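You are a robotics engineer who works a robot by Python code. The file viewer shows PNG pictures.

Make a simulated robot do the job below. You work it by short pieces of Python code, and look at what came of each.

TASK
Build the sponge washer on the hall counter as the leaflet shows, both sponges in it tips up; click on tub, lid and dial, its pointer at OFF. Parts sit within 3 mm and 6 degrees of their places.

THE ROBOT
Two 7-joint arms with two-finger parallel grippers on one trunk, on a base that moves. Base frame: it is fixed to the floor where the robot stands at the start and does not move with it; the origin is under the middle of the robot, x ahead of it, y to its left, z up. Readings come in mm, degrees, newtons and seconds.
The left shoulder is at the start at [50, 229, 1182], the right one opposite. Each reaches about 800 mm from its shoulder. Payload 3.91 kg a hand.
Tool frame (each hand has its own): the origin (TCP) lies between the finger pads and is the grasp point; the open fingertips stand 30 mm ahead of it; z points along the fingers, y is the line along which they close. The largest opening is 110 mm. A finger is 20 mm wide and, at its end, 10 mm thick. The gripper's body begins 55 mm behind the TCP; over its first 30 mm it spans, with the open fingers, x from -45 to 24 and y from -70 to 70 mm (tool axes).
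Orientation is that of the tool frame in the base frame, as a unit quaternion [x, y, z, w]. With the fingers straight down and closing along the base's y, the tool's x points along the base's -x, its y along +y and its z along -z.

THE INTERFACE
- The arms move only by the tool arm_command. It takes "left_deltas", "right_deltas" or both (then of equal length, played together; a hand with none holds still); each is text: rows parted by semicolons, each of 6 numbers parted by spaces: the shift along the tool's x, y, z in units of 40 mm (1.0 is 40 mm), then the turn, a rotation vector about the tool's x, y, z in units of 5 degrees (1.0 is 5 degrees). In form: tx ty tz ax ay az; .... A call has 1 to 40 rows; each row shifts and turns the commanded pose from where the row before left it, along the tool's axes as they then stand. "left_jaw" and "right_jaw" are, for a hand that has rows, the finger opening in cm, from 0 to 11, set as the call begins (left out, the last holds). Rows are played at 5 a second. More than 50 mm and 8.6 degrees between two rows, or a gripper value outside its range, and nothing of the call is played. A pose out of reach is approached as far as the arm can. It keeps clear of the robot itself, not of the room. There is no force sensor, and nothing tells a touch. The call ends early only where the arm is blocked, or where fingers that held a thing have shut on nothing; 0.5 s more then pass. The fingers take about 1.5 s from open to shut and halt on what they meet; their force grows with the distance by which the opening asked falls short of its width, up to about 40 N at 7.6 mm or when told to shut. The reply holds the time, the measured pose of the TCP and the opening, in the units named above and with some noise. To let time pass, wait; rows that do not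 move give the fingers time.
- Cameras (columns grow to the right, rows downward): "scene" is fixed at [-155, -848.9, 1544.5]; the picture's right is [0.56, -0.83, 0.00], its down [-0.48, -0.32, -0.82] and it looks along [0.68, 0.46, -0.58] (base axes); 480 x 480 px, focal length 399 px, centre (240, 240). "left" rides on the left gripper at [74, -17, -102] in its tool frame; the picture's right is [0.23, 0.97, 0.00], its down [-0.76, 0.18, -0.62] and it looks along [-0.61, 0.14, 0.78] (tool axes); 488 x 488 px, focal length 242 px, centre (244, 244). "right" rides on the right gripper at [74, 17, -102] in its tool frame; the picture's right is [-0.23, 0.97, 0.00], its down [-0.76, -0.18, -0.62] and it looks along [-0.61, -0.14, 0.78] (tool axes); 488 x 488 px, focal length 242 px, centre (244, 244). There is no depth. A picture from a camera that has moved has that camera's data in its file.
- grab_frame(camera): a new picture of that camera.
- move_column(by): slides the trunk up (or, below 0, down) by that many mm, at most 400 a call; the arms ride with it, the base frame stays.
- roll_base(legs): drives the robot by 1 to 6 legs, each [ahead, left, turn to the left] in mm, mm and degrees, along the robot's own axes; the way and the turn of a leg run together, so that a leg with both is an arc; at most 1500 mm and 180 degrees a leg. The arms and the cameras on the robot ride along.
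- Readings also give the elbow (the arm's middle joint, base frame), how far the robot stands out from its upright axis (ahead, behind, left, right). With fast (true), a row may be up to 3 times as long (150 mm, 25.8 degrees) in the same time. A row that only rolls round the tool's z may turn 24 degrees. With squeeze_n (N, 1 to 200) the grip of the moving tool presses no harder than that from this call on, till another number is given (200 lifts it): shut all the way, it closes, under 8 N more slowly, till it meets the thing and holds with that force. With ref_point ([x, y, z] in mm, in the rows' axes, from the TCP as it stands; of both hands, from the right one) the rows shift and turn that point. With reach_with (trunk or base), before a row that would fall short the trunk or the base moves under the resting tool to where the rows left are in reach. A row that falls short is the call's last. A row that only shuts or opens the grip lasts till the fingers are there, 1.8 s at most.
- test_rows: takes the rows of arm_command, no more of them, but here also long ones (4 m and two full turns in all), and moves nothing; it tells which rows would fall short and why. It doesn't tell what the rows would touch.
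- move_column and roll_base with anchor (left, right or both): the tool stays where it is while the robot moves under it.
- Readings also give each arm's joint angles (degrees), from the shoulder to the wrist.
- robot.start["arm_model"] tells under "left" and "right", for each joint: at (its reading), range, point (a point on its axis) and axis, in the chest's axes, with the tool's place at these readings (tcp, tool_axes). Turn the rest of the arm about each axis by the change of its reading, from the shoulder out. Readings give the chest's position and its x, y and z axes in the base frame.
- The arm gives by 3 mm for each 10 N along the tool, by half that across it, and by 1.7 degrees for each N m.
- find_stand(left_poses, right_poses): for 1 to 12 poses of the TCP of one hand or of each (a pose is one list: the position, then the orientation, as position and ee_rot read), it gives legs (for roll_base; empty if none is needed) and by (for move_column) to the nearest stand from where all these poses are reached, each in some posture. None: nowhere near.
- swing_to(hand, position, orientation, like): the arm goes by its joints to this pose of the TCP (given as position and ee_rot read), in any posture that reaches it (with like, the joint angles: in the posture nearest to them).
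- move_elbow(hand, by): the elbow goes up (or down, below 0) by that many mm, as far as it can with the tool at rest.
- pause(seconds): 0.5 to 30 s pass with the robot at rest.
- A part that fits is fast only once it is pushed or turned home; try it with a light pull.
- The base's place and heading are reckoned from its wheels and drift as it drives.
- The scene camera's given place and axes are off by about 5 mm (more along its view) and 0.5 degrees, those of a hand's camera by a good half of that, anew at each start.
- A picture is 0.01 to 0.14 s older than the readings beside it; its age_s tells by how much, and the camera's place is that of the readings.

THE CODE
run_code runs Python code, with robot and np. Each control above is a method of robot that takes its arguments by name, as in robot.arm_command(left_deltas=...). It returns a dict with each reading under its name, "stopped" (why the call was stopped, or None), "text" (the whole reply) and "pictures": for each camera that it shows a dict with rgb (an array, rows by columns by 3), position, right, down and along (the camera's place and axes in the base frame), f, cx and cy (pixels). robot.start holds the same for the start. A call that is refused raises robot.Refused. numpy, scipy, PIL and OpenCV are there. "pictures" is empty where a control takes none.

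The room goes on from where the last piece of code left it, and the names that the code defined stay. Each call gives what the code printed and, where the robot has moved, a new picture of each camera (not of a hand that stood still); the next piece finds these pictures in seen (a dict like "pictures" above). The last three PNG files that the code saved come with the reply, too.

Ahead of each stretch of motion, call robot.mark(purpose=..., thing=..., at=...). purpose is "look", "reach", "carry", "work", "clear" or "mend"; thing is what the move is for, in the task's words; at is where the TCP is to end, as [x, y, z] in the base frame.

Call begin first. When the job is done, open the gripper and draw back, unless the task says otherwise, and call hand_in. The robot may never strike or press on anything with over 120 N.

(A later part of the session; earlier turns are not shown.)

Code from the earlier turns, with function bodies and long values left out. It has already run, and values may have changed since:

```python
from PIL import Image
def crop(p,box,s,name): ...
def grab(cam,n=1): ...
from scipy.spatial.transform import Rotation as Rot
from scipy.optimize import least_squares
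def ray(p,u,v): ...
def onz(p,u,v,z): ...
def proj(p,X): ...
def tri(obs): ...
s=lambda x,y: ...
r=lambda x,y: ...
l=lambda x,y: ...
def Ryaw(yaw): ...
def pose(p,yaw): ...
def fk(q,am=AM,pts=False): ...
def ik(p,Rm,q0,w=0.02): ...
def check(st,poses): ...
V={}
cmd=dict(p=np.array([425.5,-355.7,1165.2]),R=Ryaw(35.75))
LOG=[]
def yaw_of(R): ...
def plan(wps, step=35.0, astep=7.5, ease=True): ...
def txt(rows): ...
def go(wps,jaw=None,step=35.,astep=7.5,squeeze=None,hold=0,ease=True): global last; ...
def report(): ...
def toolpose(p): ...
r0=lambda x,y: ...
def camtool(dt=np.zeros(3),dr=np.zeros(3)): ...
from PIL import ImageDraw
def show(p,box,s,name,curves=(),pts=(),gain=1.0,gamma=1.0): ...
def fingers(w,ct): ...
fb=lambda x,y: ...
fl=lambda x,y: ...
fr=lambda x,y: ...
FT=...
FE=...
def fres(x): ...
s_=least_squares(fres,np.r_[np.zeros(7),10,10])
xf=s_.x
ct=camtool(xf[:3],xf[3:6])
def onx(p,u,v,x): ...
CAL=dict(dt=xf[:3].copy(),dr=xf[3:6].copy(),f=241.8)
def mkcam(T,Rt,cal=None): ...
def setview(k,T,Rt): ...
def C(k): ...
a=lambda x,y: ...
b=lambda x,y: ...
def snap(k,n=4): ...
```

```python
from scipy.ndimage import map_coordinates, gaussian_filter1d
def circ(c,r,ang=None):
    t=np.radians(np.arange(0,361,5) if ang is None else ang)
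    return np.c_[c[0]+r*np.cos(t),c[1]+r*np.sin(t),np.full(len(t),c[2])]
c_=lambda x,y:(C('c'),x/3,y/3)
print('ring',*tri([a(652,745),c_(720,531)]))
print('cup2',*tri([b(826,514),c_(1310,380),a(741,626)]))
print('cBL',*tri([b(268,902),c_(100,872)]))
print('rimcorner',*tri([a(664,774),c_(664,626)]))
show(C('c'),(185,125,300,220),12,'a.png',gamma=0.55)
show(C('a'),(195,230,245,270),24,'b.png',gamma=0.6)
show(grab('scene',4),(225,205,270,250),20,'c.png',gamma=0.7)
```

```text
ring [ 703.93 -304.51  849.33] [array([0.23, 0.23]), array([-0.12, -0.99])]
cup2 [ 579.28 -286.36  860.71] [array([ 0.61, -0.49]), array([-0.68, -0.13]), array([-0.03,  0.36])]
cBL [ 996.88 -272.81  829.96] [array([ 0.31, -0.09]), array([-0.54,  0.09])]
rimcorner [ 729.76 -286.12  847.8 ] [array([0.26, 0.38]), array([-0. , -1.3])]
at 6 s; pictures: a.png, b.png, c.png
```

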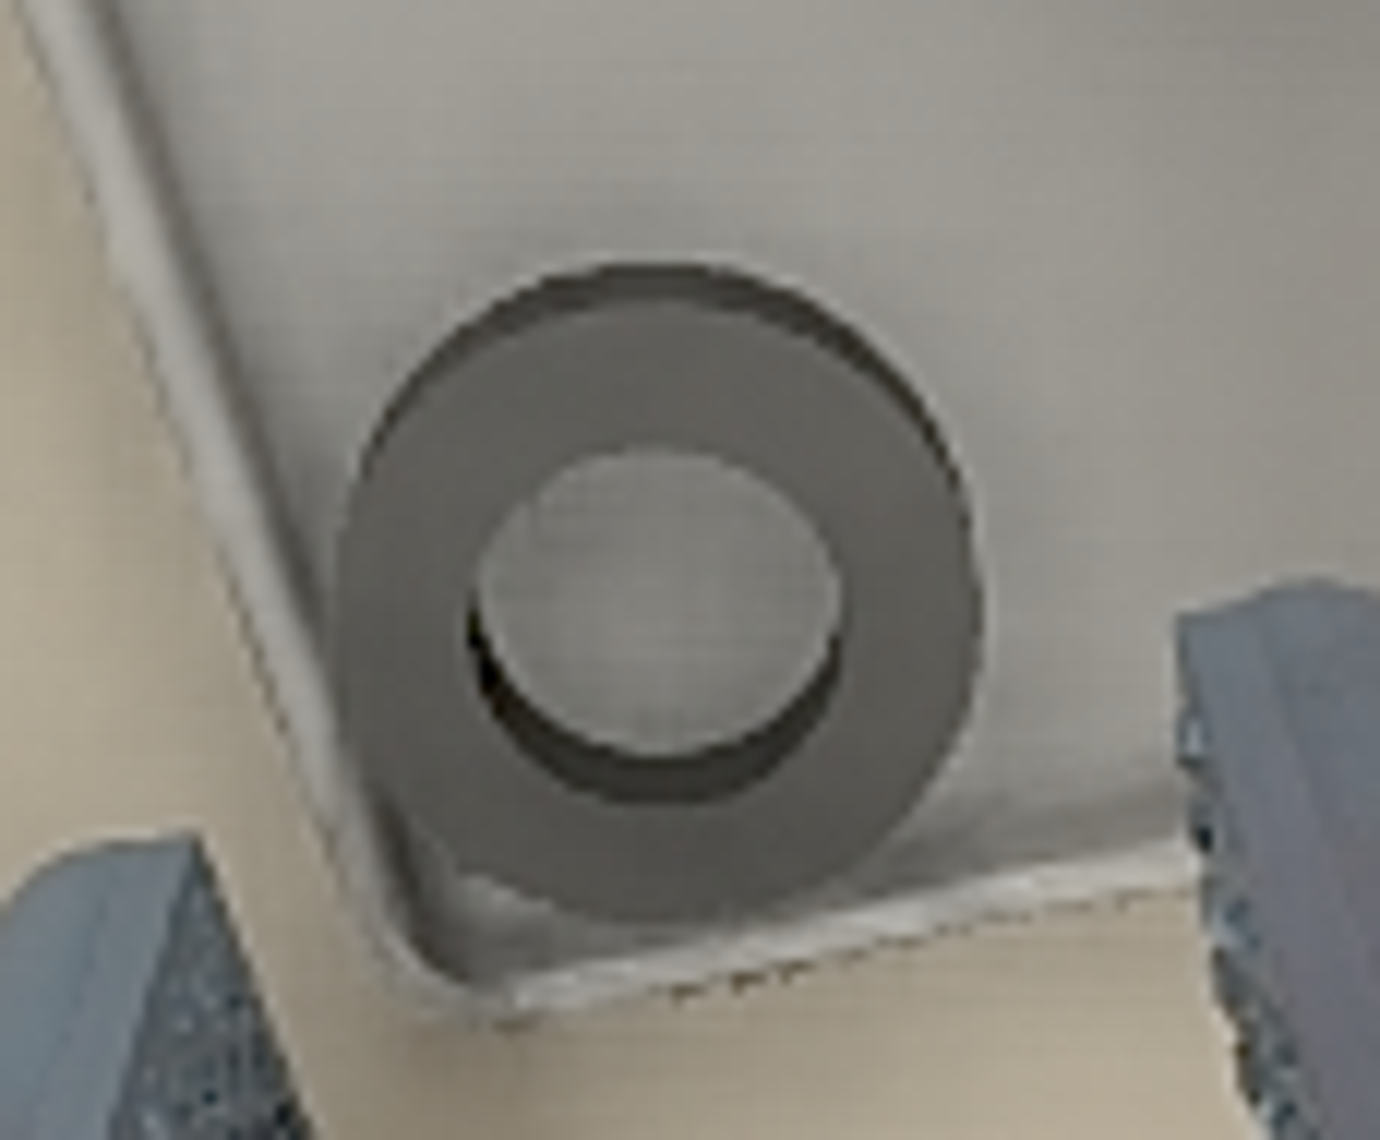

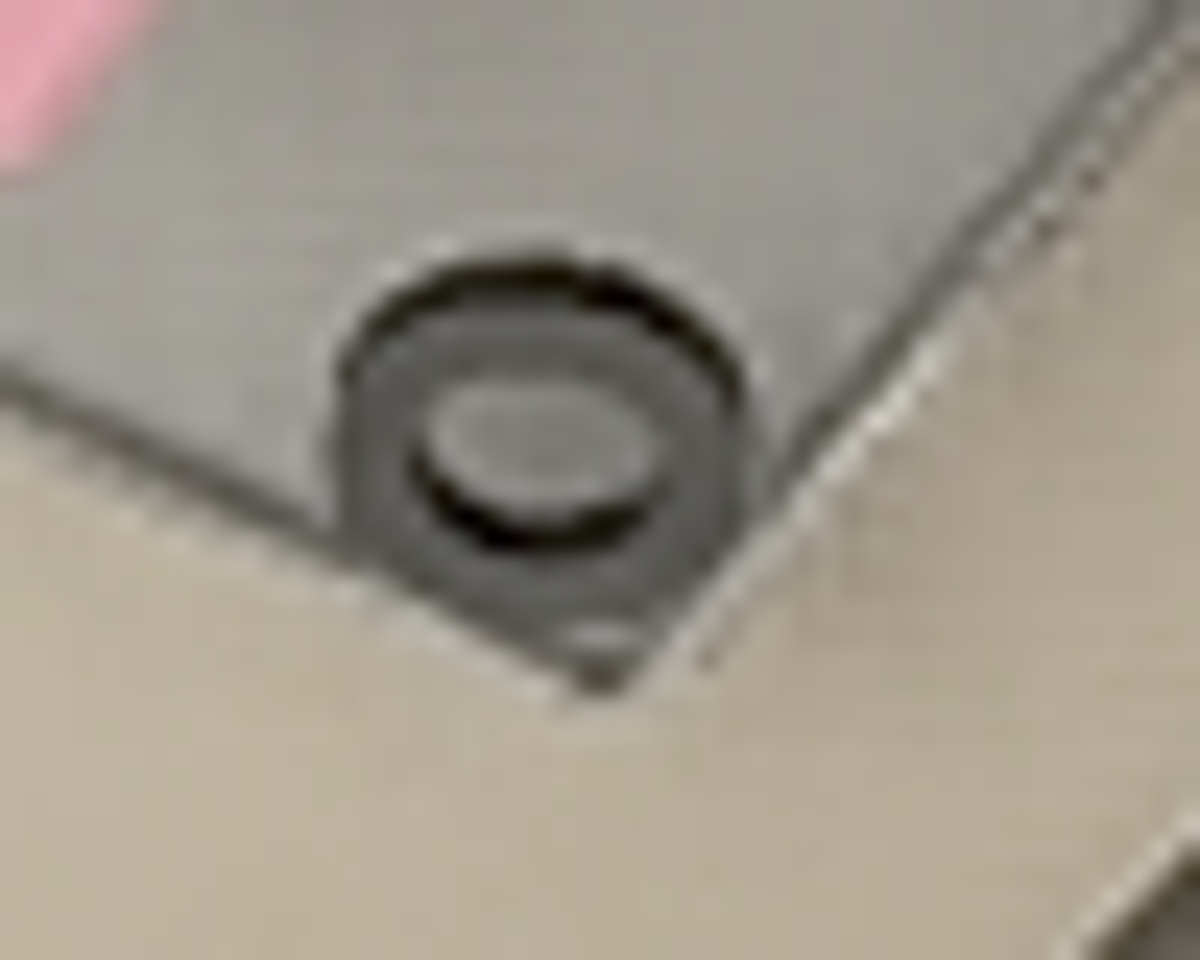

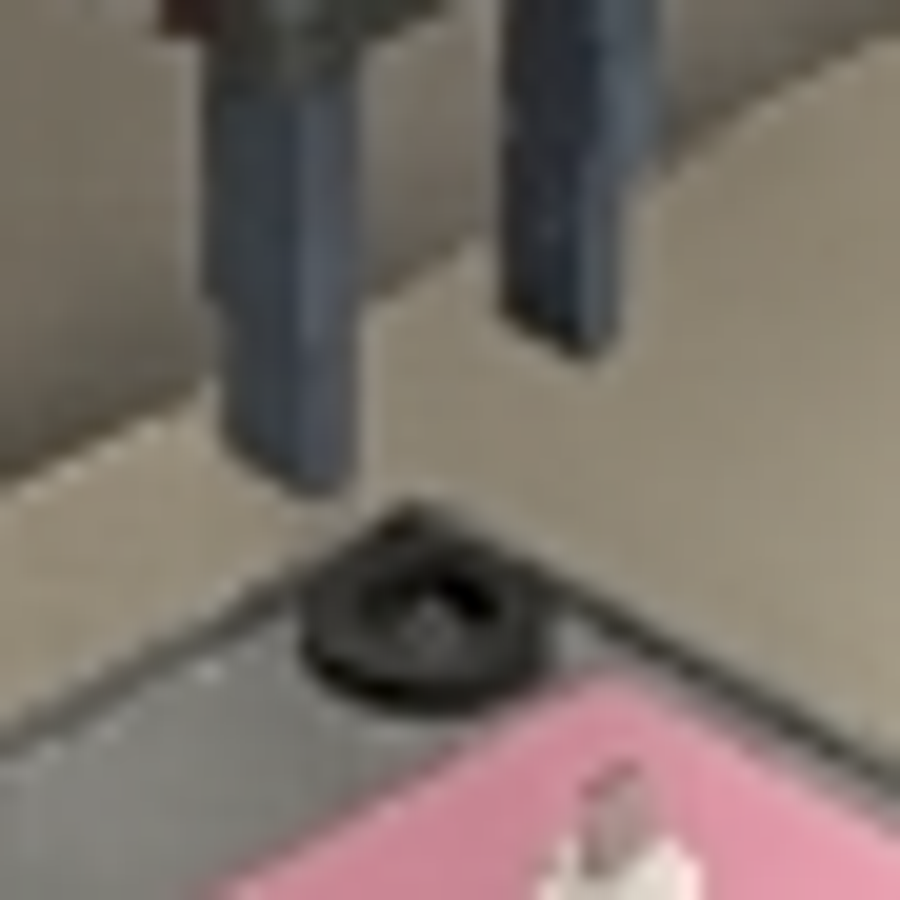

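```python
def sample(rgb,uv):
    uv=np.asarray(uv);sh=uv.shape[:-1];q=uv.reshape(-1,2)
    return np.stack([map_coordinates(rgb[...,k],[q[:,1]-.5,q[:,0]-.5],order=1,mode='nearest') for k in range(3)],-1).reshape(sh+(3,))
def edges(cam,X,Xn,rad=2.5,wv=None,thr=6,sig=0.4):
    # X: 3D points on curve, Xn: points a bit along the tangent ; returns subpixel edge pts
    P=proj(cam,X);Tg=proj(cam,Xn)-P;Tg/=np.linalg.norm(Tg,axis=1)[:,None];N=np.c_[-Tg[:,1],Tg[:,0]]
    ss=np.arange(-rad-1.5,rad+1.51,0.1)
    I=sample(cam['rgb'],P[:,None]+ss[None,:,None]*N[:,None])
    G=gaussian_filter1d(I,sig*10,axis=1,order=1)*10
    g=np.linalg.norm(G,axis=2) if wv is None else G@np.array(wv,float)
    g[:,np.abs(ss)>rad]=-1e9
    i=g.argmax(1);ok=(g.max(1)>thr)&(np.abs(ss[i])<rad-0.15)&(P.min(1)>3)&(P.max(1)<485)
    return (P+ss[i][:,None]*N)[ok]
def cedges(cam,c,r,a0=0,a1=360,da=6,rel=True,**kw):
    # angles relative to the direction toward the camera; normal N points outward
    b=np.degrees(np.arctan2(cam['position'][1]-c[1],cam['position'][0]-c[0])) if rel else 0
    ang=np.arange(a0,a1,da)+b
    return edges(cam,circ(c,r,ang),circ(c,r,ang+0.5),**kw)
def back(cam,uv,z):
    uv=np.atleast_2d(uv);d=cam['along']+np.outer((uv[:,0]-cam['cx'])/cam['f'],cam['right'])+np.outer((uv[:,1]-cam['cy'])/cam['f'],cam['down'])
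    return cam['position']+d*((z-cam['position'][2])/d[:,2])[:,None]
def cres(cam,uv,c,r):
    X=back(cam,uv,c[2]);ang=np.degrees(np.arctan2(X[:,1]-c[1],X[:,0]-c[0]))
    P=proj(cam,circ(c,r,ang));Tg=proj(cam,circ(c,r,ang+.2))-P;Tg/=np.linalg.norm(Tg,axis=1)[:,None]
    e=uv-P;return -Tg[:,1]*e[:,0]+Tg[:,0]*e[:,1]
cc=C('c');z=849.3
ctr=back(cc,(185+656/12,125+630/12),z)[0];x=np.r_[ctr[:2],18,10,8]
for it in range(3):
    t=np.r_[x[:2],z];bo=np.r_[x[:2],z-x[4]]
    E=[cedges(cc,t,x[2],100,260,wv=[1,1,1]),cedges(cc,bo,x[2],-80,80,wv=[1,1,1]),cedges(cc,t,x[3],-75,75,wv=[-1,-1,-1]),cedges(cc,bo,x[3],110,250,wv=[-1,-1,-1]),cedges(cc,t,x[3],120,240,wv=[1,1,1],rad=1.5),cedges(cc,t,x[2],-55,55,wv=[-1,-1,-1],rad=1.5)]
    def f(x):
        t=np.r_[x[:2],z];bo=np.r_[x[:2],z-x[4]]
        return np.r_[cres(cc,E[0],t,x[2]),cres(cc,E[1],bo,x[2]),cres(cc,E[2],t,x[3]),cres(cc,E[3],bo,x[3]),cres(cc,E[4],t,x[3]),cres(cc,E[5],t,x[2])]
    s_=least_squares(f,x,loss='soft_l1',f_scale=0.2);x=s_.x;print(x,s_.fun.std(),[len(e) for e in E])
ringx=x;ringE=E
show(cc,(185,125,300,220),10,'a.png',pts=E,gamma=0.55)
HD=-11.6
U=np.array([np.cos(np.radians(HD)),np.sin(np.radians(HD)),0]);W=np.array([-U[1],U[0],0])
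def rect(cam,c,half,res,z=None):
    g=np.arange(-half,half,res)+res/2
    X=np.array(c)[None,None]+(-g)[:,None,None]*U+(-g)[None,:,None]*W
    return sample(np.asarray(cam['rgb'],np.float32),proj(cam,X))
ims=[rect(C(k),np.r_[x[:2],z]-15*U-15*W,50,0.2) for k in 'abc']
im=np.hstack(ims);Image.fromarray((255*(im/255)**0.6).astype(np.uint8)).save('b.png')
import matplotlib; matplotlib.use('Agg')
```

```text
[ 704.47 -303.53   20.07   11.34    6.11] 0.5011636566372851 [0, 1, 24, 3, 2, 0]
[ 704.68 -303.1    20.35   11.7     7.54] 0.28790950491516953 [19, 27, 25, 24, 20, 19]
[ 704.7  -303.09   20.36   11.7     7.54] 0.4634802123440047 [22, 27, 25, 24, 20, 19]
Traceback (most recent call last):
  File "code15", line 46, in <module>
    import matplotlib; matplotlib.use('Agg')
    ^^^^^^^^^^^^^^^^^
ModuleNotFoundError: No module named 'matplotlib'
at 6 s; pictures: a.png, b.png
```

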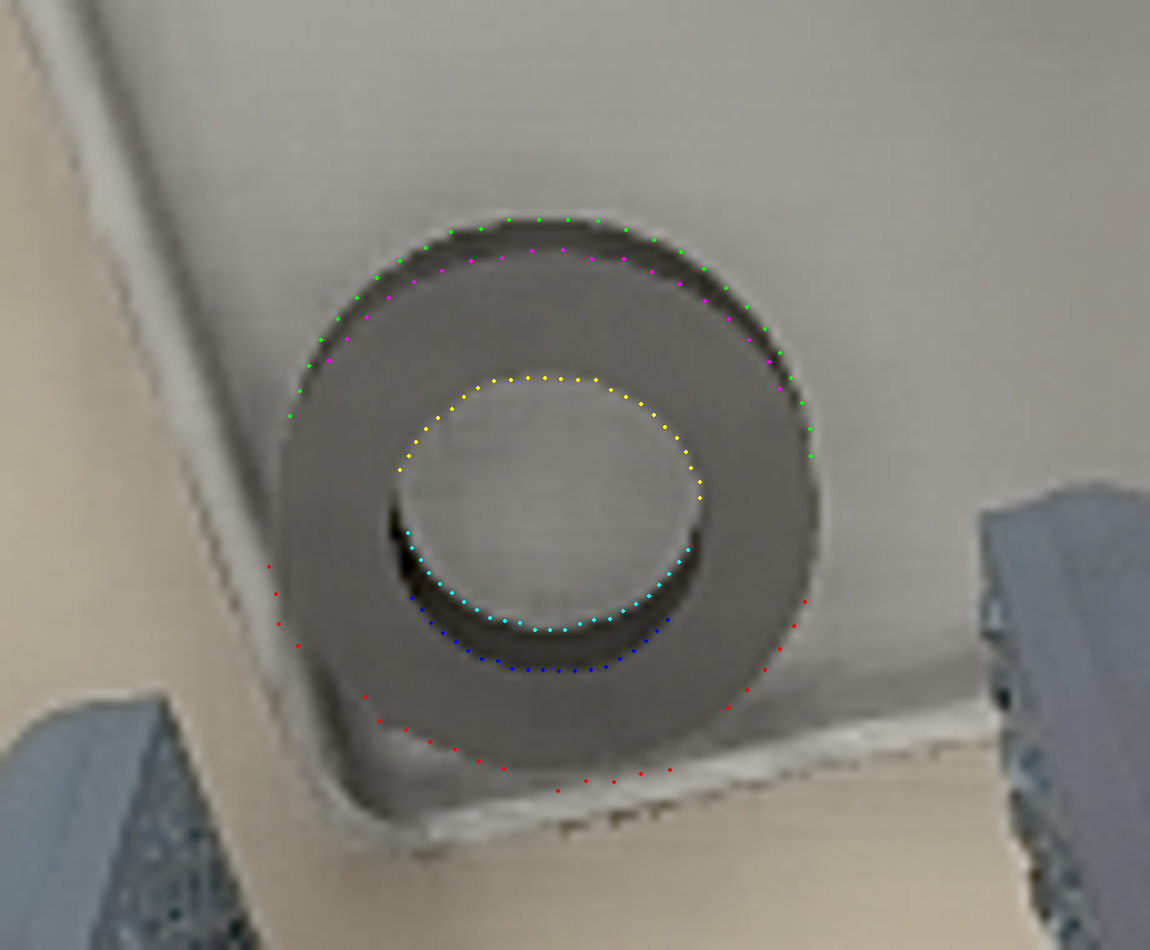

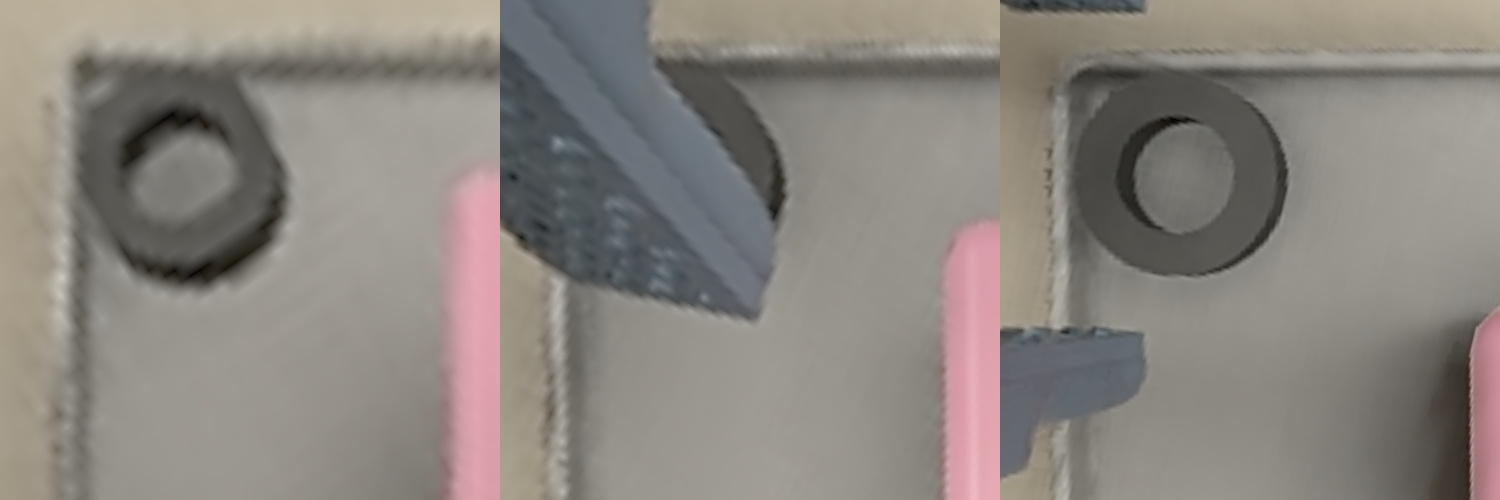

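```python
SC=grab('scene',6)
def ringfit(cam,c0,z,ro=20.,ri=11.5,h=7.4,rad=2.0):
    x=np.array(c0[:2],float)
    for it in range(5):
        t=np.r_[x,z];bo=np.r_[x,z-h]
        E=[cedges(cam,bo,ro,-70,70,wv=[1,1,1],rad=rad),cedges(cam,t,ri,-60,60,wv=[-1,-1,-1],rad=rad),cedges(cam,bo,ri,125,235,wv=[-1,-1,-1],rad=rad)]
        f=lambda x:np.r_[cres(cam,E[0],np.r_[x,z-h],ro),cres(cam,E[1],np.r_[x,z],ri),cres(cam,E[2],np.r_[x,z-h],ri)]
        s_=least_squares(f,x,loss='soft_l1',f_scale=0.2);x=s_.x
    return x,s_.fun.std()
z=852.4
def plot(series,name,xr,size=(1200,700)):
    im=Image.new('RGB',size,'white');d=ImageDraw.Draw(im);cols=['red','green','blue','black','orange','magenta']
    for t in np.arange(np.ceil(xr[0]),xr[1]):
        X=(t-xr[0])/(xr[1]-xr[0])*size[0];d.line([X,0,X,size[1]],fill=(220,220,220));d.text((X+2,2),str(int(t)),fill='black')
    for i,(xs,ys) in enumerate(series):
        d.line([((a-xr[0])/(xr[1]-xr[0])*size[0],size[1]*(1-b)) for a,b in zip(xs,ys)],fill=cols[(i//2)%6],width=2)
    im.save(name)
res={}
for k,cam,uv in [('a',C('a'),(195+541/24,230+465/24)),('c',C('c'),(185+656/12,125+630/12)),('s',SC,(225+428/20,205+612/20))]:
    x,e=ringfit(cam,back(cam,uv,z)[0],z);print(k,x,e);res[k]=(cam,np.r_[x,z])
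res['b']=(C('b'),res['c'][1])
for nm,A,B in [('a.png',U,W),('b.png',W,U)]:
    ser=[]
    for k in 'acsb':
        cam,c=res[k];ts=np.arange(8,36,0.1);al=np.arange(-90,-30,0.5) if k in 'ac' or nm=='b.png' else np.arange(-60,-25,.5)
        X=c+ts[:,None,None]*A+al[None,:,None]*B
        I=sample(np.asarray(cam['rgb'],np.float32),proj(cam,X)).mean(1)
        ser+=[(ts,I.mean(1)/300+0.4),(ts,(I[:,0]-I[:,2])/I.mean(1))]
        print(nm,k,'tan',((c+23*A-cam['position'])@A)/(cam['position'][2]-z))
    plot(ser,nm,(8,36))
ims=[rect(res[k][0],res[k][1]-5*U-5*W,40,0.16) for k in 'acs']
im=np.hstack(ims);im=Image.fromarray((255*(im/255)**0.6).astype(np.uint8));d=ImageDraw.Draw(im)
for i in range(3):
    for r_ in (20,11.5): d.ellipse([i*500+(35-r_)/.16,(35-r_)/.16,i*500+(35+r_)/.16,(35+r_)/.16],outline='red')
im.save('c.png')
```

```text
a [ 704.67 -304.53] 0.14004431580846505
c [ 704.08 -304.33] 0.16228968924987977
s [ 684.05 -304.1 ] 0.6855874858834741
a.png a tan 0.8377810529858737
a.png c tan 0.2582126710692712
a.png s tan 1.0625093377814632
a.png b tan 0.6162242037634386
b.png a tan 0.4113766552989677
b.png c tan 0.5595207600356127
b.png s tan 1.0480937347359611
b.png b tan 0.5264109218721088
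at 6 s; pictures: a.png, b.png, c.png
```

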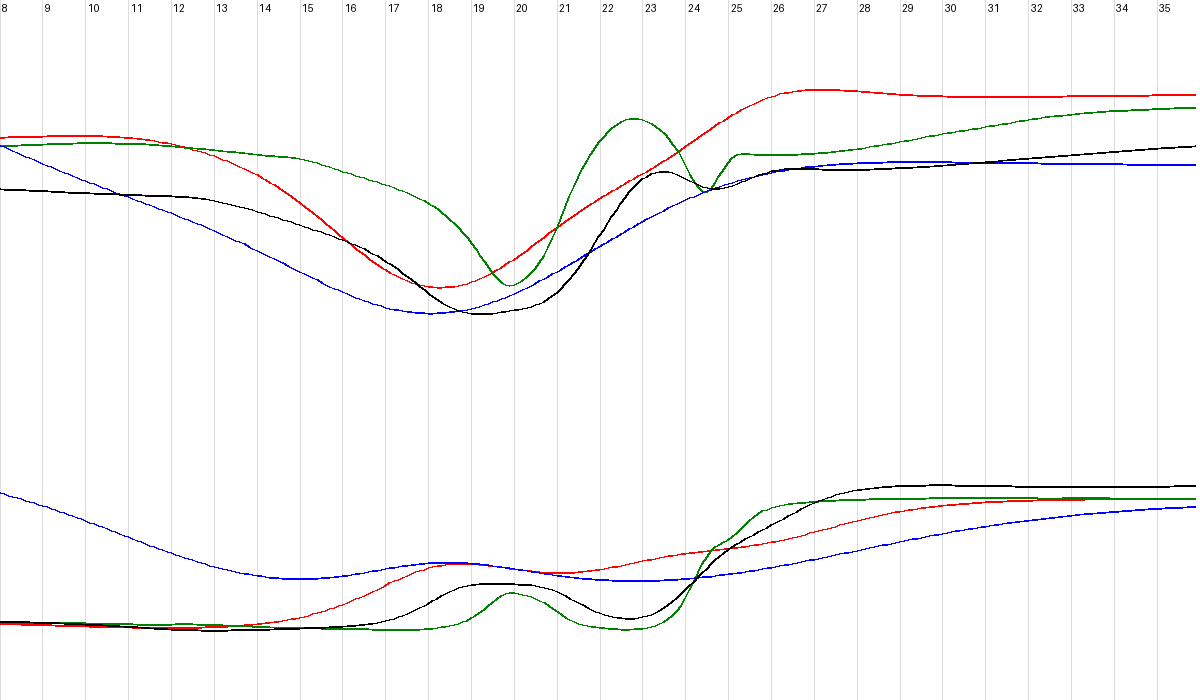

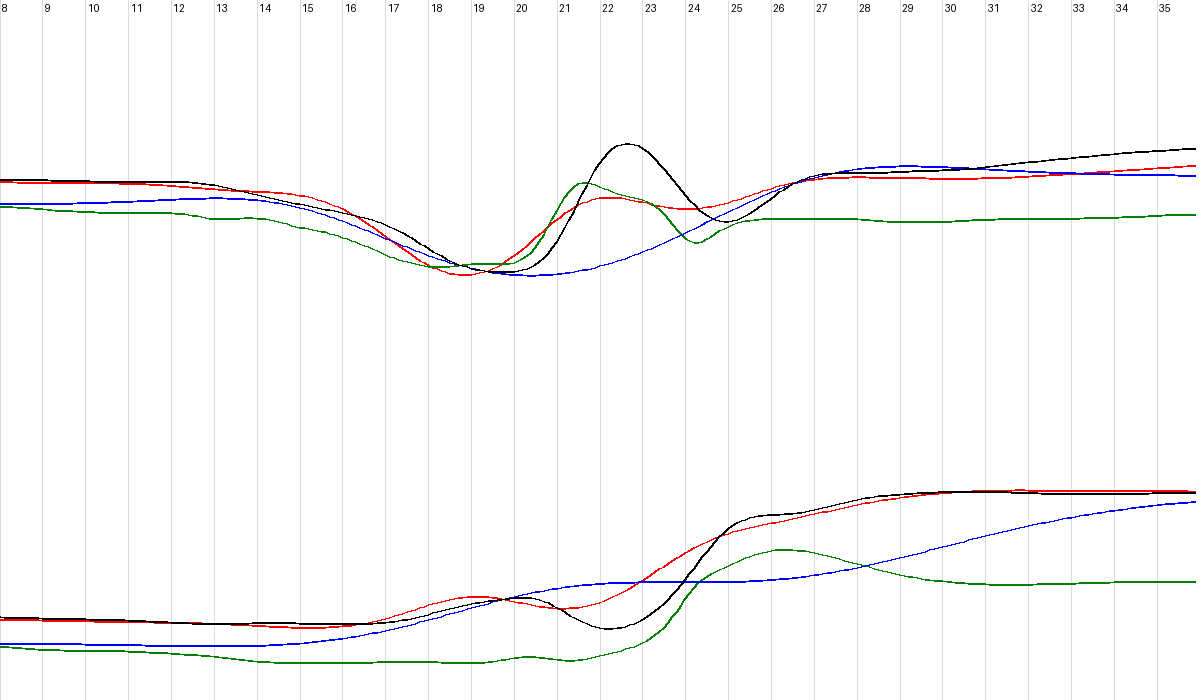

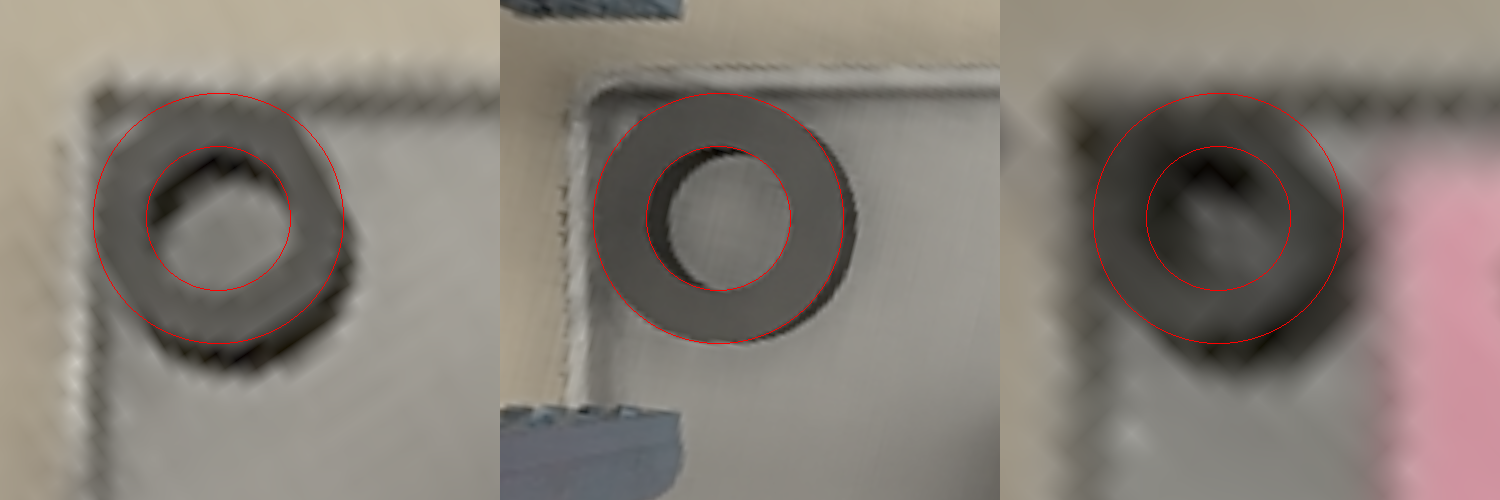

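```python
Z=np.array([0,0,1.])
OFS=np.array([0.8,0.4,-1.35])
ring=np.array([704.1,-304.35,852.4])
Rh=Ryaw(78.4)*Rot.from_euler('y',-15,degrees=True)
corner=np.array([10,-(45.6/2+5),30])
def hook(c): return c-Rh.apply(corner)-OFS
c1=ring-6.5*W; c1[2]=859
print(hook(c1),Rh.as_matrix())
c2=c1.copy();c2[2]=848.3
print(robot.test_rows(right_deltas=txt(plan([(hook(c1),Rh),(hook(c2),Rh),(hook(c2-22*U-5*W),Rh)])[0]))['text'])
robot.mark(purpose="reach",thing="seal ring",at=[float(x) for x in hook(c2)])
go([(hook(c1),Rh)],step=20,astep=5)
snap('d')
crop(V['d'],(0,0,488,330),3,'a.png')
```

```text
[ 675.14 -303.67  891.92] [[-0.19 -0.98  0.05]
 [-0.95  0.2   0.25]
 [-0.26  0.   -0.97]]
every row is in reach
stopped None t 7.8 cmd [ 675.14 -303.67  891.92] 78.4 | meas-cmd [ 2.36 -0.53  0.08] cam [nan nan nan] fk [-0.25  0.35 -1.18] rot [ 0.   -0.26 -0.14] w 45.6
  q [-65.9, 123.6, 23.0, 68.3, 140.9, -46.2, -60.3] elbow [434.9, -456.1, 1240.0] chest [-26.4, -192.1, 1181.0]
 snap d cam-cmd [1.5  0.88 1.23] [-0.02 -0.39 -0.04] mean-cmd [1.2  0.23 0.04]
at 8 s; pictures: scene, right, a.png
```

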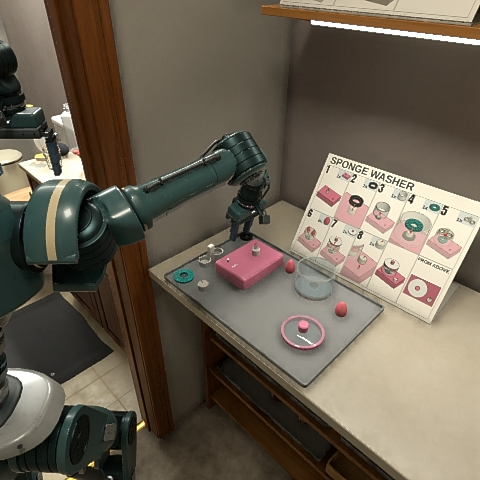

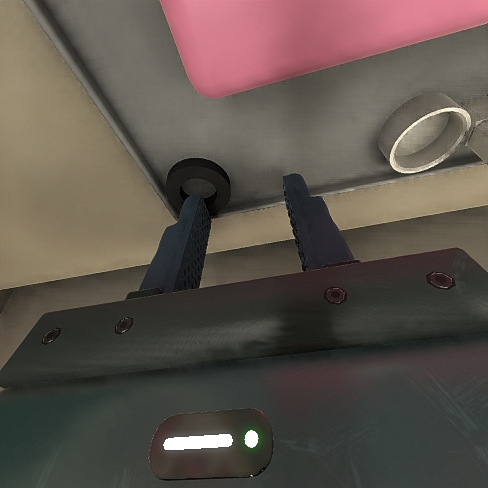

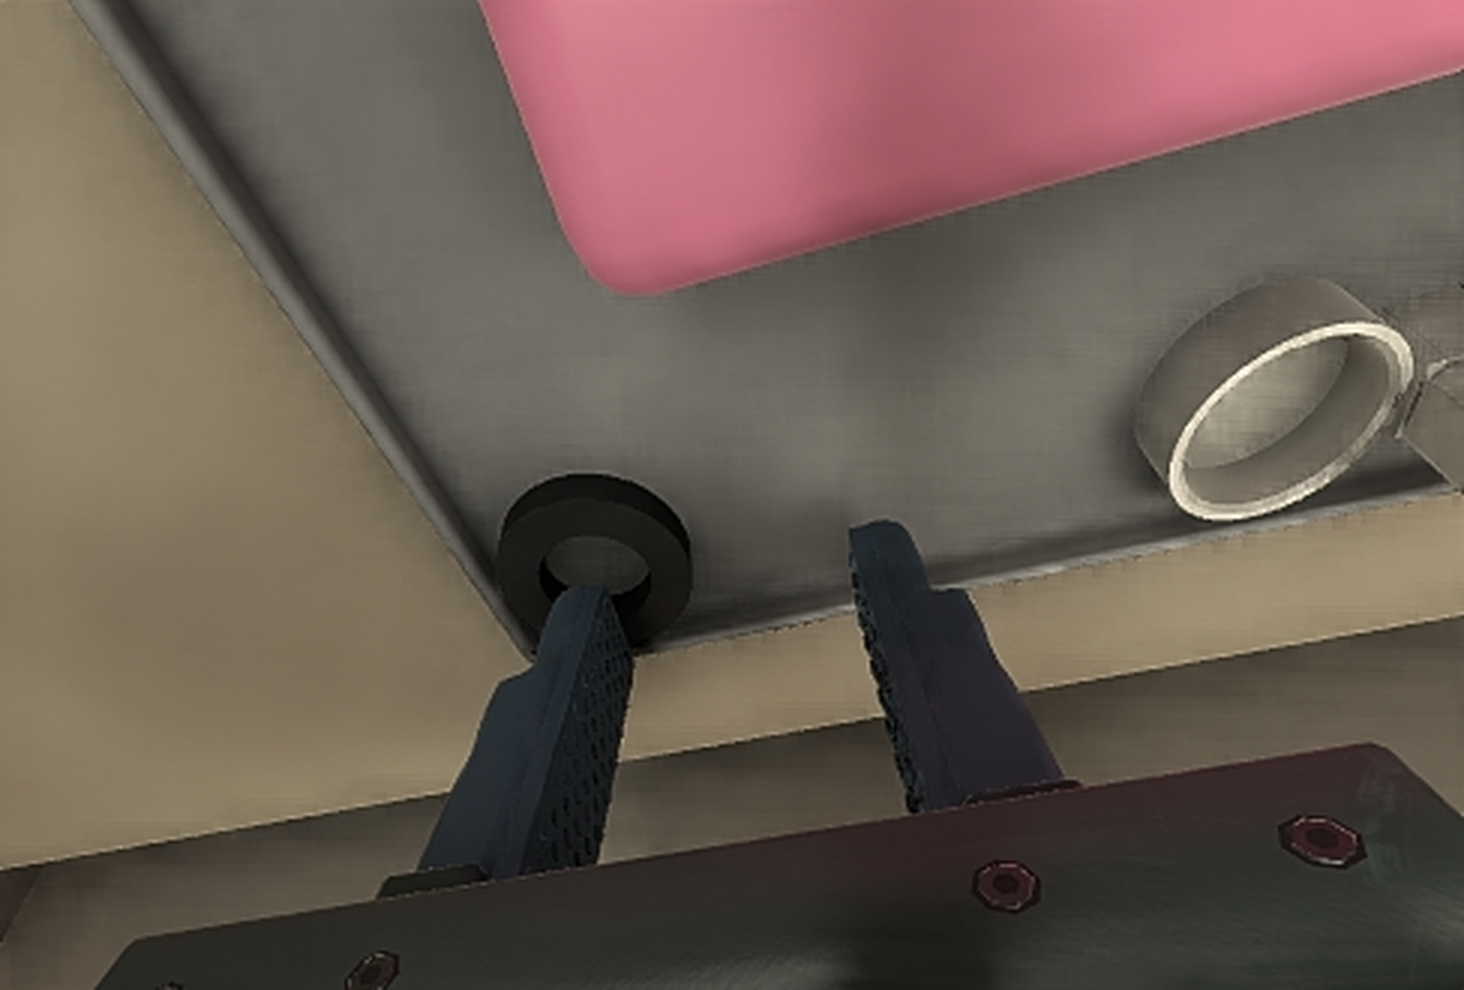

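```python
PAR={};PRI={};OBS={}
def par(n,v,s=None):
    PAR[n]=float(v)
    PRI[n]=(float(v),s if s else 50.)
class Tr(dict):
    def __getitem__(s,k): s.used.add(k); return dict.__getitem__(s,k)
for i,n in enumerate(['cx','cy','cz']): par('cal.'+n,0,5); PAR['cal.'+n]=xf[i]
for i,n in enumerate(['ra','rb','rc']): par('cal.'+n,0,.35); PAR['cal.'+n]=xf[3+i]
par('cal.f',241.8,0.7);par('f.off',.5,1);par('f.hw',9.6,1);par('f.hw2',9.6,1)
def vec(P,n,ks): return np.array([P[n+'.'+k] for k in ks])
def calof(P): return dict(dt=vec(P,'cal',['cx','cy','cz']),dr=vec(P,'cal',['ra','rb','rc']),f=P['cal.f'])
def addview(k,sp=0.6,sr=0.13):
    for n in 'xyz': par('v%s.%s'%(k,n),0,sp)
    for n in 'abc': par('v%s.%s'%(k,n),0,sr)
def tool(k,P=PAR):
    return V[k]['T0']+vec(P,'v'+k,'xyz'),Rot.from_rotvec(np.radians(vec(P,'v'+k,'abc'))).as_matrix()@V[k]['R0']
def C(k,P=PAR):
    c=mkcam(*tool(k,P),calof(P));c['rgb']=V[k]['rgb'];return c
def CT(k=None,P=PAR):
    c=mkcam(np.zeros(3),np.eye(3),calof(P))
    if k: c['rgb']=V[k]['rgb']
    return c
def fobs(P):
    ct=CT(None,P);off,hw,hw2=vec(P,'f',['off','hw','hw2']);o=[]
    for w,sy,sx,uv in FT: o+=list((proj(ct,[sx*hw,sy*(w/2+off),30])-uv)/0.5)
    for w,sy,sx,uv in FE:
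        A,B=proj(ct,[[sx*hw,sy*(w/2+off),30],[sx*hw2,sy*(w/2+off),-30]]);d=(B-A)/np.linalg.norm(B-A);e=np.array(uv)-A
        o.append((d[0]*e[1]-d[1]*e[0])/0.7)
    return np.array(o)
OBS['fingers']=fobs
EP={};SPEC={}
def G(o,z,r):
    # horizontal circle: centre o.x,o.y ; z and r are names or functions
    ev=lambda P,a: P[a] if isinstance(a,str) else (a(P) if callable(a) else a)
    return lambda P:(np.array([P[o+'.x'],P[o+'.y'],ev(P,z)]),ev(P,r))
def addc(k,name,g,a0=0,a1=360,sg=0.25,**kw):
    SPEC[(k,name)]=(g,a0,a1,sg,kw)
    uv=cedges(C(k),*g(PAR),a0,a1,**kw);EP[(k,name)]=uv
    if len(uv)<3: OBS.pop((k,name),None);return
    s2=sg*max(1,np.sqrt(len(uv)/8))
    OBS[(k,name)]=lambda P:cres(C(k,P),uv,*g(P))/s2
def addp(k,name,g,uv,sg=0.35):
    if isinstance(g,str):
        nm=g;g=lambda P:vec(P,nm,'xyz')
    EP[(k,name)]=np.array([uv]);OBS[(k,name)]=lambda P:(proj(C(k,P),g(P))-uv)/sg
def redo(ks=None):
    for (k,name),(g,a0,a1,sg,kw) in list(SPEC.items()):
        if ks is None or k in ks: addc(k,name,g,a0,a1,sg,**kw)
SD={}
def solve(it=4,verbose=False):
    global COV,IDX
    names=list(PAR);IDX={n:i for i,n in enumerate(names)}
    for _ in range(it):
        H=np.diag([1/PRI[n][1]**2 for n in names]);g=np.array([(PAR[n]-PRI[n][0])/PRI[n][1]**2 for n in names]);rep={}
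        for key,f in OBS.items():
            P=Tr(PAR);P.used=set();r0_=f(P);us=list(P.used);P=dict(PAR);J=[]
            for n in us:
                P[n]+=1e-3;J.append((f(P)-r0_)/1e-3);P[n]=PAR[n]
            J=np.array(J).T;w=1/(1+(r0_/2)**2);ii=[IDX[n] for n in us]
            H[np.ix_(ii,ii)]+=J.T@(J*w[:,None]);g[ii]+=J.T@(w*r0_);rep[key]=np.sqrt((r0_**2).mean())
        COV=np.linalg.inv(H);d=-COV@g
        for n in names: PAR[n]+=d[IDX[n]];SD[n]=np.sqrt(COV[IDX[n],IDX[n]])
    bad={k:round(v,1) for k,v in rep.items() if v>1.5 or verbose}
    if bad: print('res',bad)
def pp(*pre):
    for p_ in pre: print(p_,' '.join('%s=%.2f(%.2f)'%(n[len(p_)+1:],PAR[n],SD.get(n,0)) for n in PAR if n.startswith(p_+'.')))
def obj(o,**kw):
    for k,v in kw.items(): par(o+'.'+k,*(v if isinstance(v,tuple) else (v,)))
def eps(k): return [v for (kk,n),v in EP.items() if kk==k and len(v)]
for k in 'abcd': addview(k)
par('floor.z',845)
obj('ring',x=704.1,y=-304.35,h=7.4,ro=20,ri=11.5)
obj('disc',x=451.7,y=-268,h=5.5,ro=27,ri=11)
obj('dial',x=446.8,y=-339.3,h=16,r=13)
top=lambda o:(lambda P:P['floor.z']+P[o+'.h'])
one=[1,1,1];neg=[-1,-1,-1]
def ringobs(k,o='ring',zb='floor.z',far=True,inner=True,rad=2):
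    zt=lambda P:P[zb]+P['ring.h']
    addc(k,o+'ob',G(o,zb,'ring.ro'),-70,70,wv=one,rad=rad);addc(k,o+'it',G(o,zt,'ring.ri'),-62,62,wv=neg,rad=rad)
    if inner: addc(k,o+'ib',G(o,zb,'ring.ri'),125,235,wv=neg,rad=rad)
ringobs('a');ringobs('c');ringobs('d',inner=False,rad=3)
addc('c','ringot',G('ring',top('ring'),'ring.ro'),-55,55,wv=neg,rad=1.5)
addc('c','ringit2',G('ring',top('ring'),'ring.ri'),125,235,wv=one,rad=1.5)
addc('c','ringot2',G('ring',top('ring'),'ring.ro'),215,265,wv=one,rad=1.5)
addc('d','ringot',G('ring',top('ring'),'ring.ro'),-55,55,wv=neg,rad=2)
addc('d','ringot2',G('ring',top('ring'),'ring.ro'),240,275,wv=one,rad=2)
obj('pin',x=530.6,y=-358.8,z=892.3);obj('off',x=526,y=-382.6,z=885.7);obj('boss',x=601.5,y=-402.4,z=901.6,r=10.5,zb=914.6)
addp('a','pin','pin',(653/3,540/3));addp('b','pin','pin',(140+1149/8,10+536/8))
addp('a','off','off',(614/3,511/3));addp('b','off','off',(811/3,120/3))
blade=lambda P:vec(P,'boss',['x','y','zb'])
addp('a','blade',blade,(534/3,641/3),.5);addp('b','blade',blade,(140+233/8,10+680/8))
solve();redo();solve();pp('cal','f','ring','floor','va','vb','vc','vd')
show(C('d'),(150,145,260,230),9,'a.png',pts=eps('d'),gamma=0.55)
show(C('b'),(340,0,450,150),7,'b.png',curves=[proj(C('b'),circ(*g(PAR))) for g in [G('disc',top('disc'),'disc.ro'),G('disc',top('disc'),'disc.ri'),G('dial',top('dial'),'dial.r'),G('dial','floor.z','dial.r')]])
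T,R=tool('d');cn=T+R@corner;print(cn,(cn-np.r_[vec(PAR,'ring','xy'),0])@np.array([U,W]).T)
```

```text
cal cx=-6.36(0.43) cy=-1.56(0.30) cz=4.61(0.75) ra=0.10(0.10) rb=-0.29(0.13) rc=-0.00(0.12) f=241.87(0.65)
f off=0.67(0.22) hw=9.53(0.14) hw2=9.66(0.18)
ring x=704.27(0.65) y=-304.71(0.76) h=7.66(0.15) ro=19.91(0.17) ri=11.46(0.10)
floor z=845.22(1.39)
va x=0.06(0.58) y=0.12(0.53) z=0.04(0.58) a=0.03(0.11) b=-0.03(0.11) c=-0.03(0.12)
vb x=-0.02(0.60) y=-0.43(0.46) z=-0.00(0.60) a=-0.04(0.12) b=0.00(0.13) c=0.01(0.13)
vc x=0.33(0.47) y=-0.10(0.42) z=-0.07(0.51) a=-0.04(0.12) b=0.01(0.12) c=-0.00(0.13)
vd x=-0.38(0.44) y=0.41(0.46) z=0.03(0.50) a=0.05(0.12) b=0.01(0.13) c=0.01(0.13)
[ 702.92 -310.48  860.52] [-0.16 -5.92]
at 8 s; pictures: a.png, b.png
```

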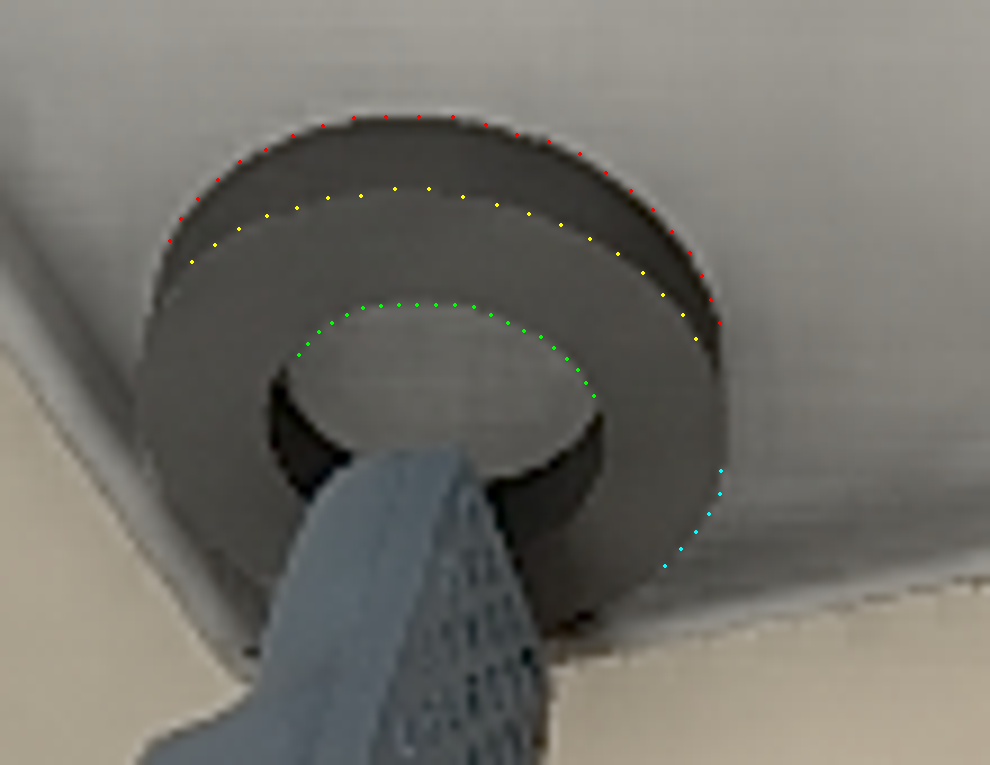

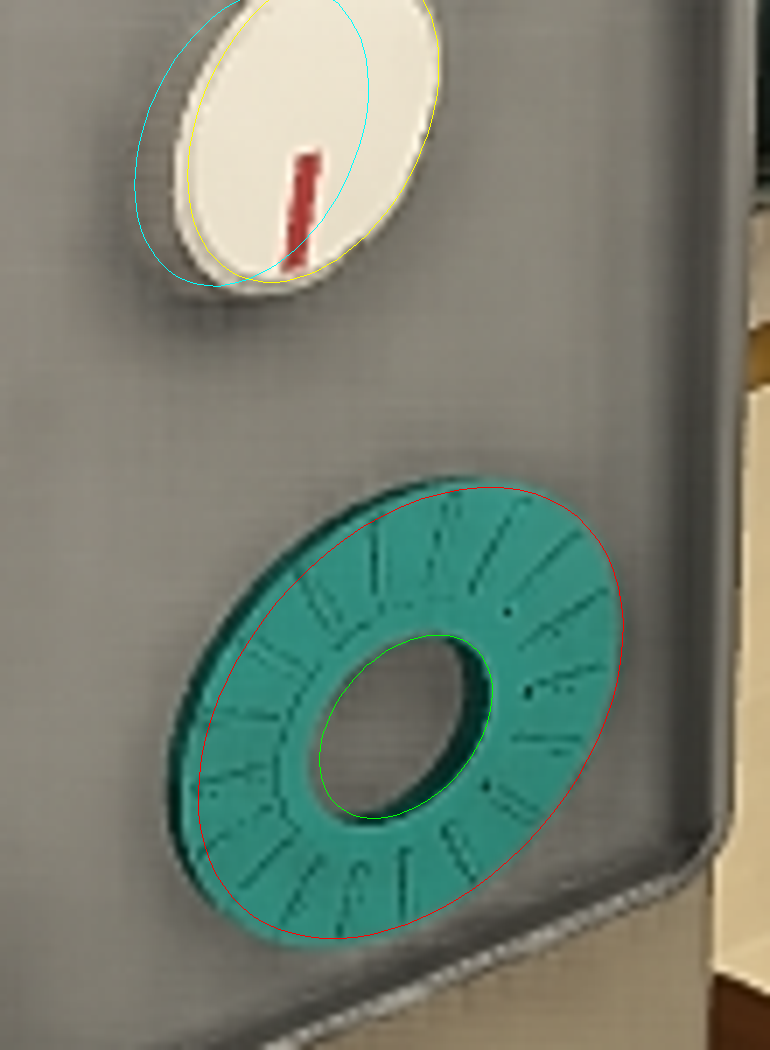

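```python
p0=cmd['p'].copy()
p1=p0-12*Z-0.6*W
go([(p1,Rh)],step=6)
p2=p1-24*U-6*W
robot.mark(purpose="work",thing="seal ring",at=[float(x) for x in p2])
go([(p2,Rh)],step=7)
snap('e');addview('e')
show(C('e'),(130,120,380,280),5,'a.png',gamma=0.6)
```

```text
stopped None t 8.9 cmd [ 675.02 -304.26  879.92] 78.4 | meas-cmd [1.68 0.46 0.18] cam [nan nan nan] fk [1.04 1.54 0.02] rot [-0.16 -0.24 -0.14] w 45.6
  q [-66.3, 127.4, 16.7, 67.1, 150.5, -43.1, -65.7] elbow [441.2, -436.6, 1238.9] chest [-26.5, -191.9, 1181.2]
stopped None t 10.3 cmd [ 650.3  -305.31  879.92] 78.4 | meas-cmd [2.1  1.81 0.38] cam [nan nan nan] fk [1.4  0.38 0.35] rot [ 0.06 -0.53 -0.01] w 45.9
  q [-60.8, 124.1, 14.5, 75.8, 143.4, -39.7, -60.1] elbow [430.4, -459.4, 1252.6] chest [-26.4, -191.9, 1180.9]
 snap e cam-cmd [2.21 0.33 2.01] [ 0.16 -0.54 -0.08] mean-cmd [1.9  0.84 0.91]
at 10 s; pictures: scene, right, a.png
```

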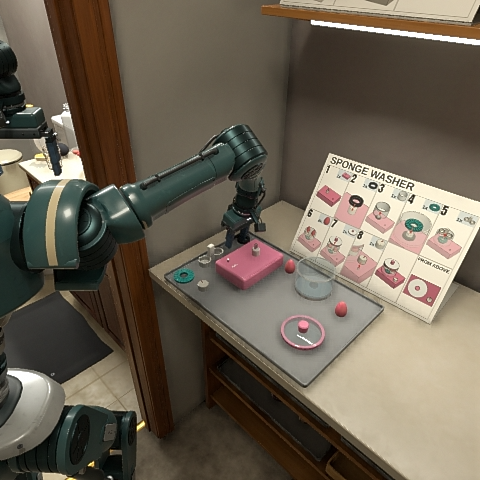

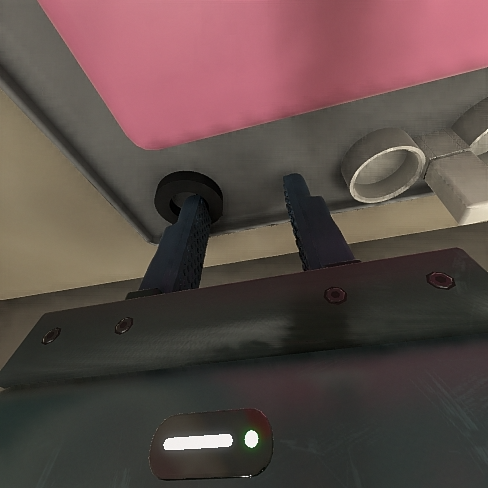

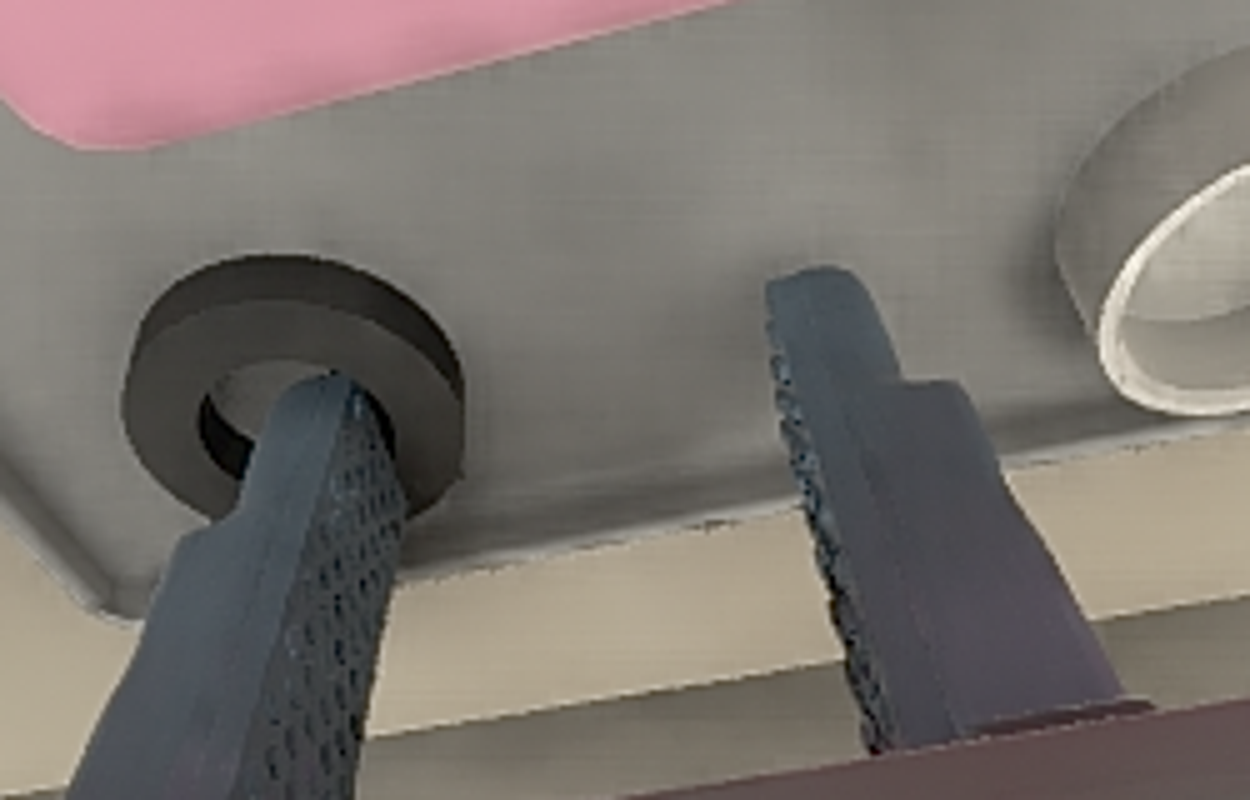

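```python
c0=back(C('e'),(130+296/5,120+428/5),852.9)[0]
obj('ring2',x=c0[0],y=c0[1])
zt=top('ring')
addc('e','r2ob',G('ring2','floor.z','ring.ro'),-70,70,wv=one,rad=3)
addc('e','r2ot',G('ring2',zt,'ring.ro'),-55,55,wv=neg,rad=3)
addc('e','r2ot2',G('ring2',zt,'ring.ro'),95,130,wv=one,rad=3)
solve();redo('e');solve();pp('ring2','floor')
r2=np.r_[vec(PAR,'ring2','xy'),PAR['floor.z']]
print((r2-ring)@U,(r2-ring)@W)
OFS=np.array([0.9,0.4,-0.7])
tg=r2+Z*(30+13)-OFS
robot.mark(purpose="reach",thing="seal ring",at=[float(x) for x in r2+Z*31.5])
go([(cmd['p']+Z*10+1.5*U,Rh),(tg,78.4)],jaw=49,step=12,astep=5)
snap('f');addview('f')
ringobs('f','ring2',rad=3);addc('f','r2ot2',G('ring2',zt,'ring.ro'),130,265,wv=one,rad=3)
solve();redo('f');solve();pp('ring2','floor','ring','cal')
def intool(k,X):
    T,R=tool(k);return R.T@(np.array(X)-T)
print(intool('f',np.r_[vec(PAR,'ring2','xy'),PAR['floor.z']]),tool('f')[0]-cmd['p'])
show(C('f'),(160,130,340,270),7,'a.png',pts=eps('f'),gamma=0.6)
```

```text
ring2 x=685.79(0.86) y=-307.10(1.02)
floor z=844.49(1.24)
-17.38803887029691 -6.372676563794793
stopped None t 11.7 cmd [ 684.89 -307.5   888.19] 78.4 | meas-cmd [-3.49 -1.2   1.61] cam [nan nan nan] fk [-4.54  0.12  0.34] rot [ 1.61 -0.16 -0.17] w 49.1
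  q [-66.5, 139.4, 6.4, 62.3, 153.9, -49.5, -61.1] elbow [446.3, -378.6, 1256.0] chest [-26.3, -192.1, 1180.9]
 snap f cam-cmd [-4.13  0.76  0.06] [ 1.56 -0.23  0.07] mean-cmd [-4.05 -0.11  0.67]
ring2 x=684.90(0.59) y=-308.06(0.76)
floor z=845.18(1.13)
ring x=704.19(0.60) y=-304.88(0.70) h=7.70(0.11) ro=19.87(0.15) ri=11.44(0.09)
cal cx=-6.31(0.42) cy=-1.50(0.29) cz=4.46(0.74) ra=0.11(0.09) rb=-0.28(0.13) rc=0.01(0.12) f=241.88(0.65)
[ 0.96 -3.78 43.98] [-3.6   0.29  0.99]
at 12 s; pictures: scene, right, a.png
```

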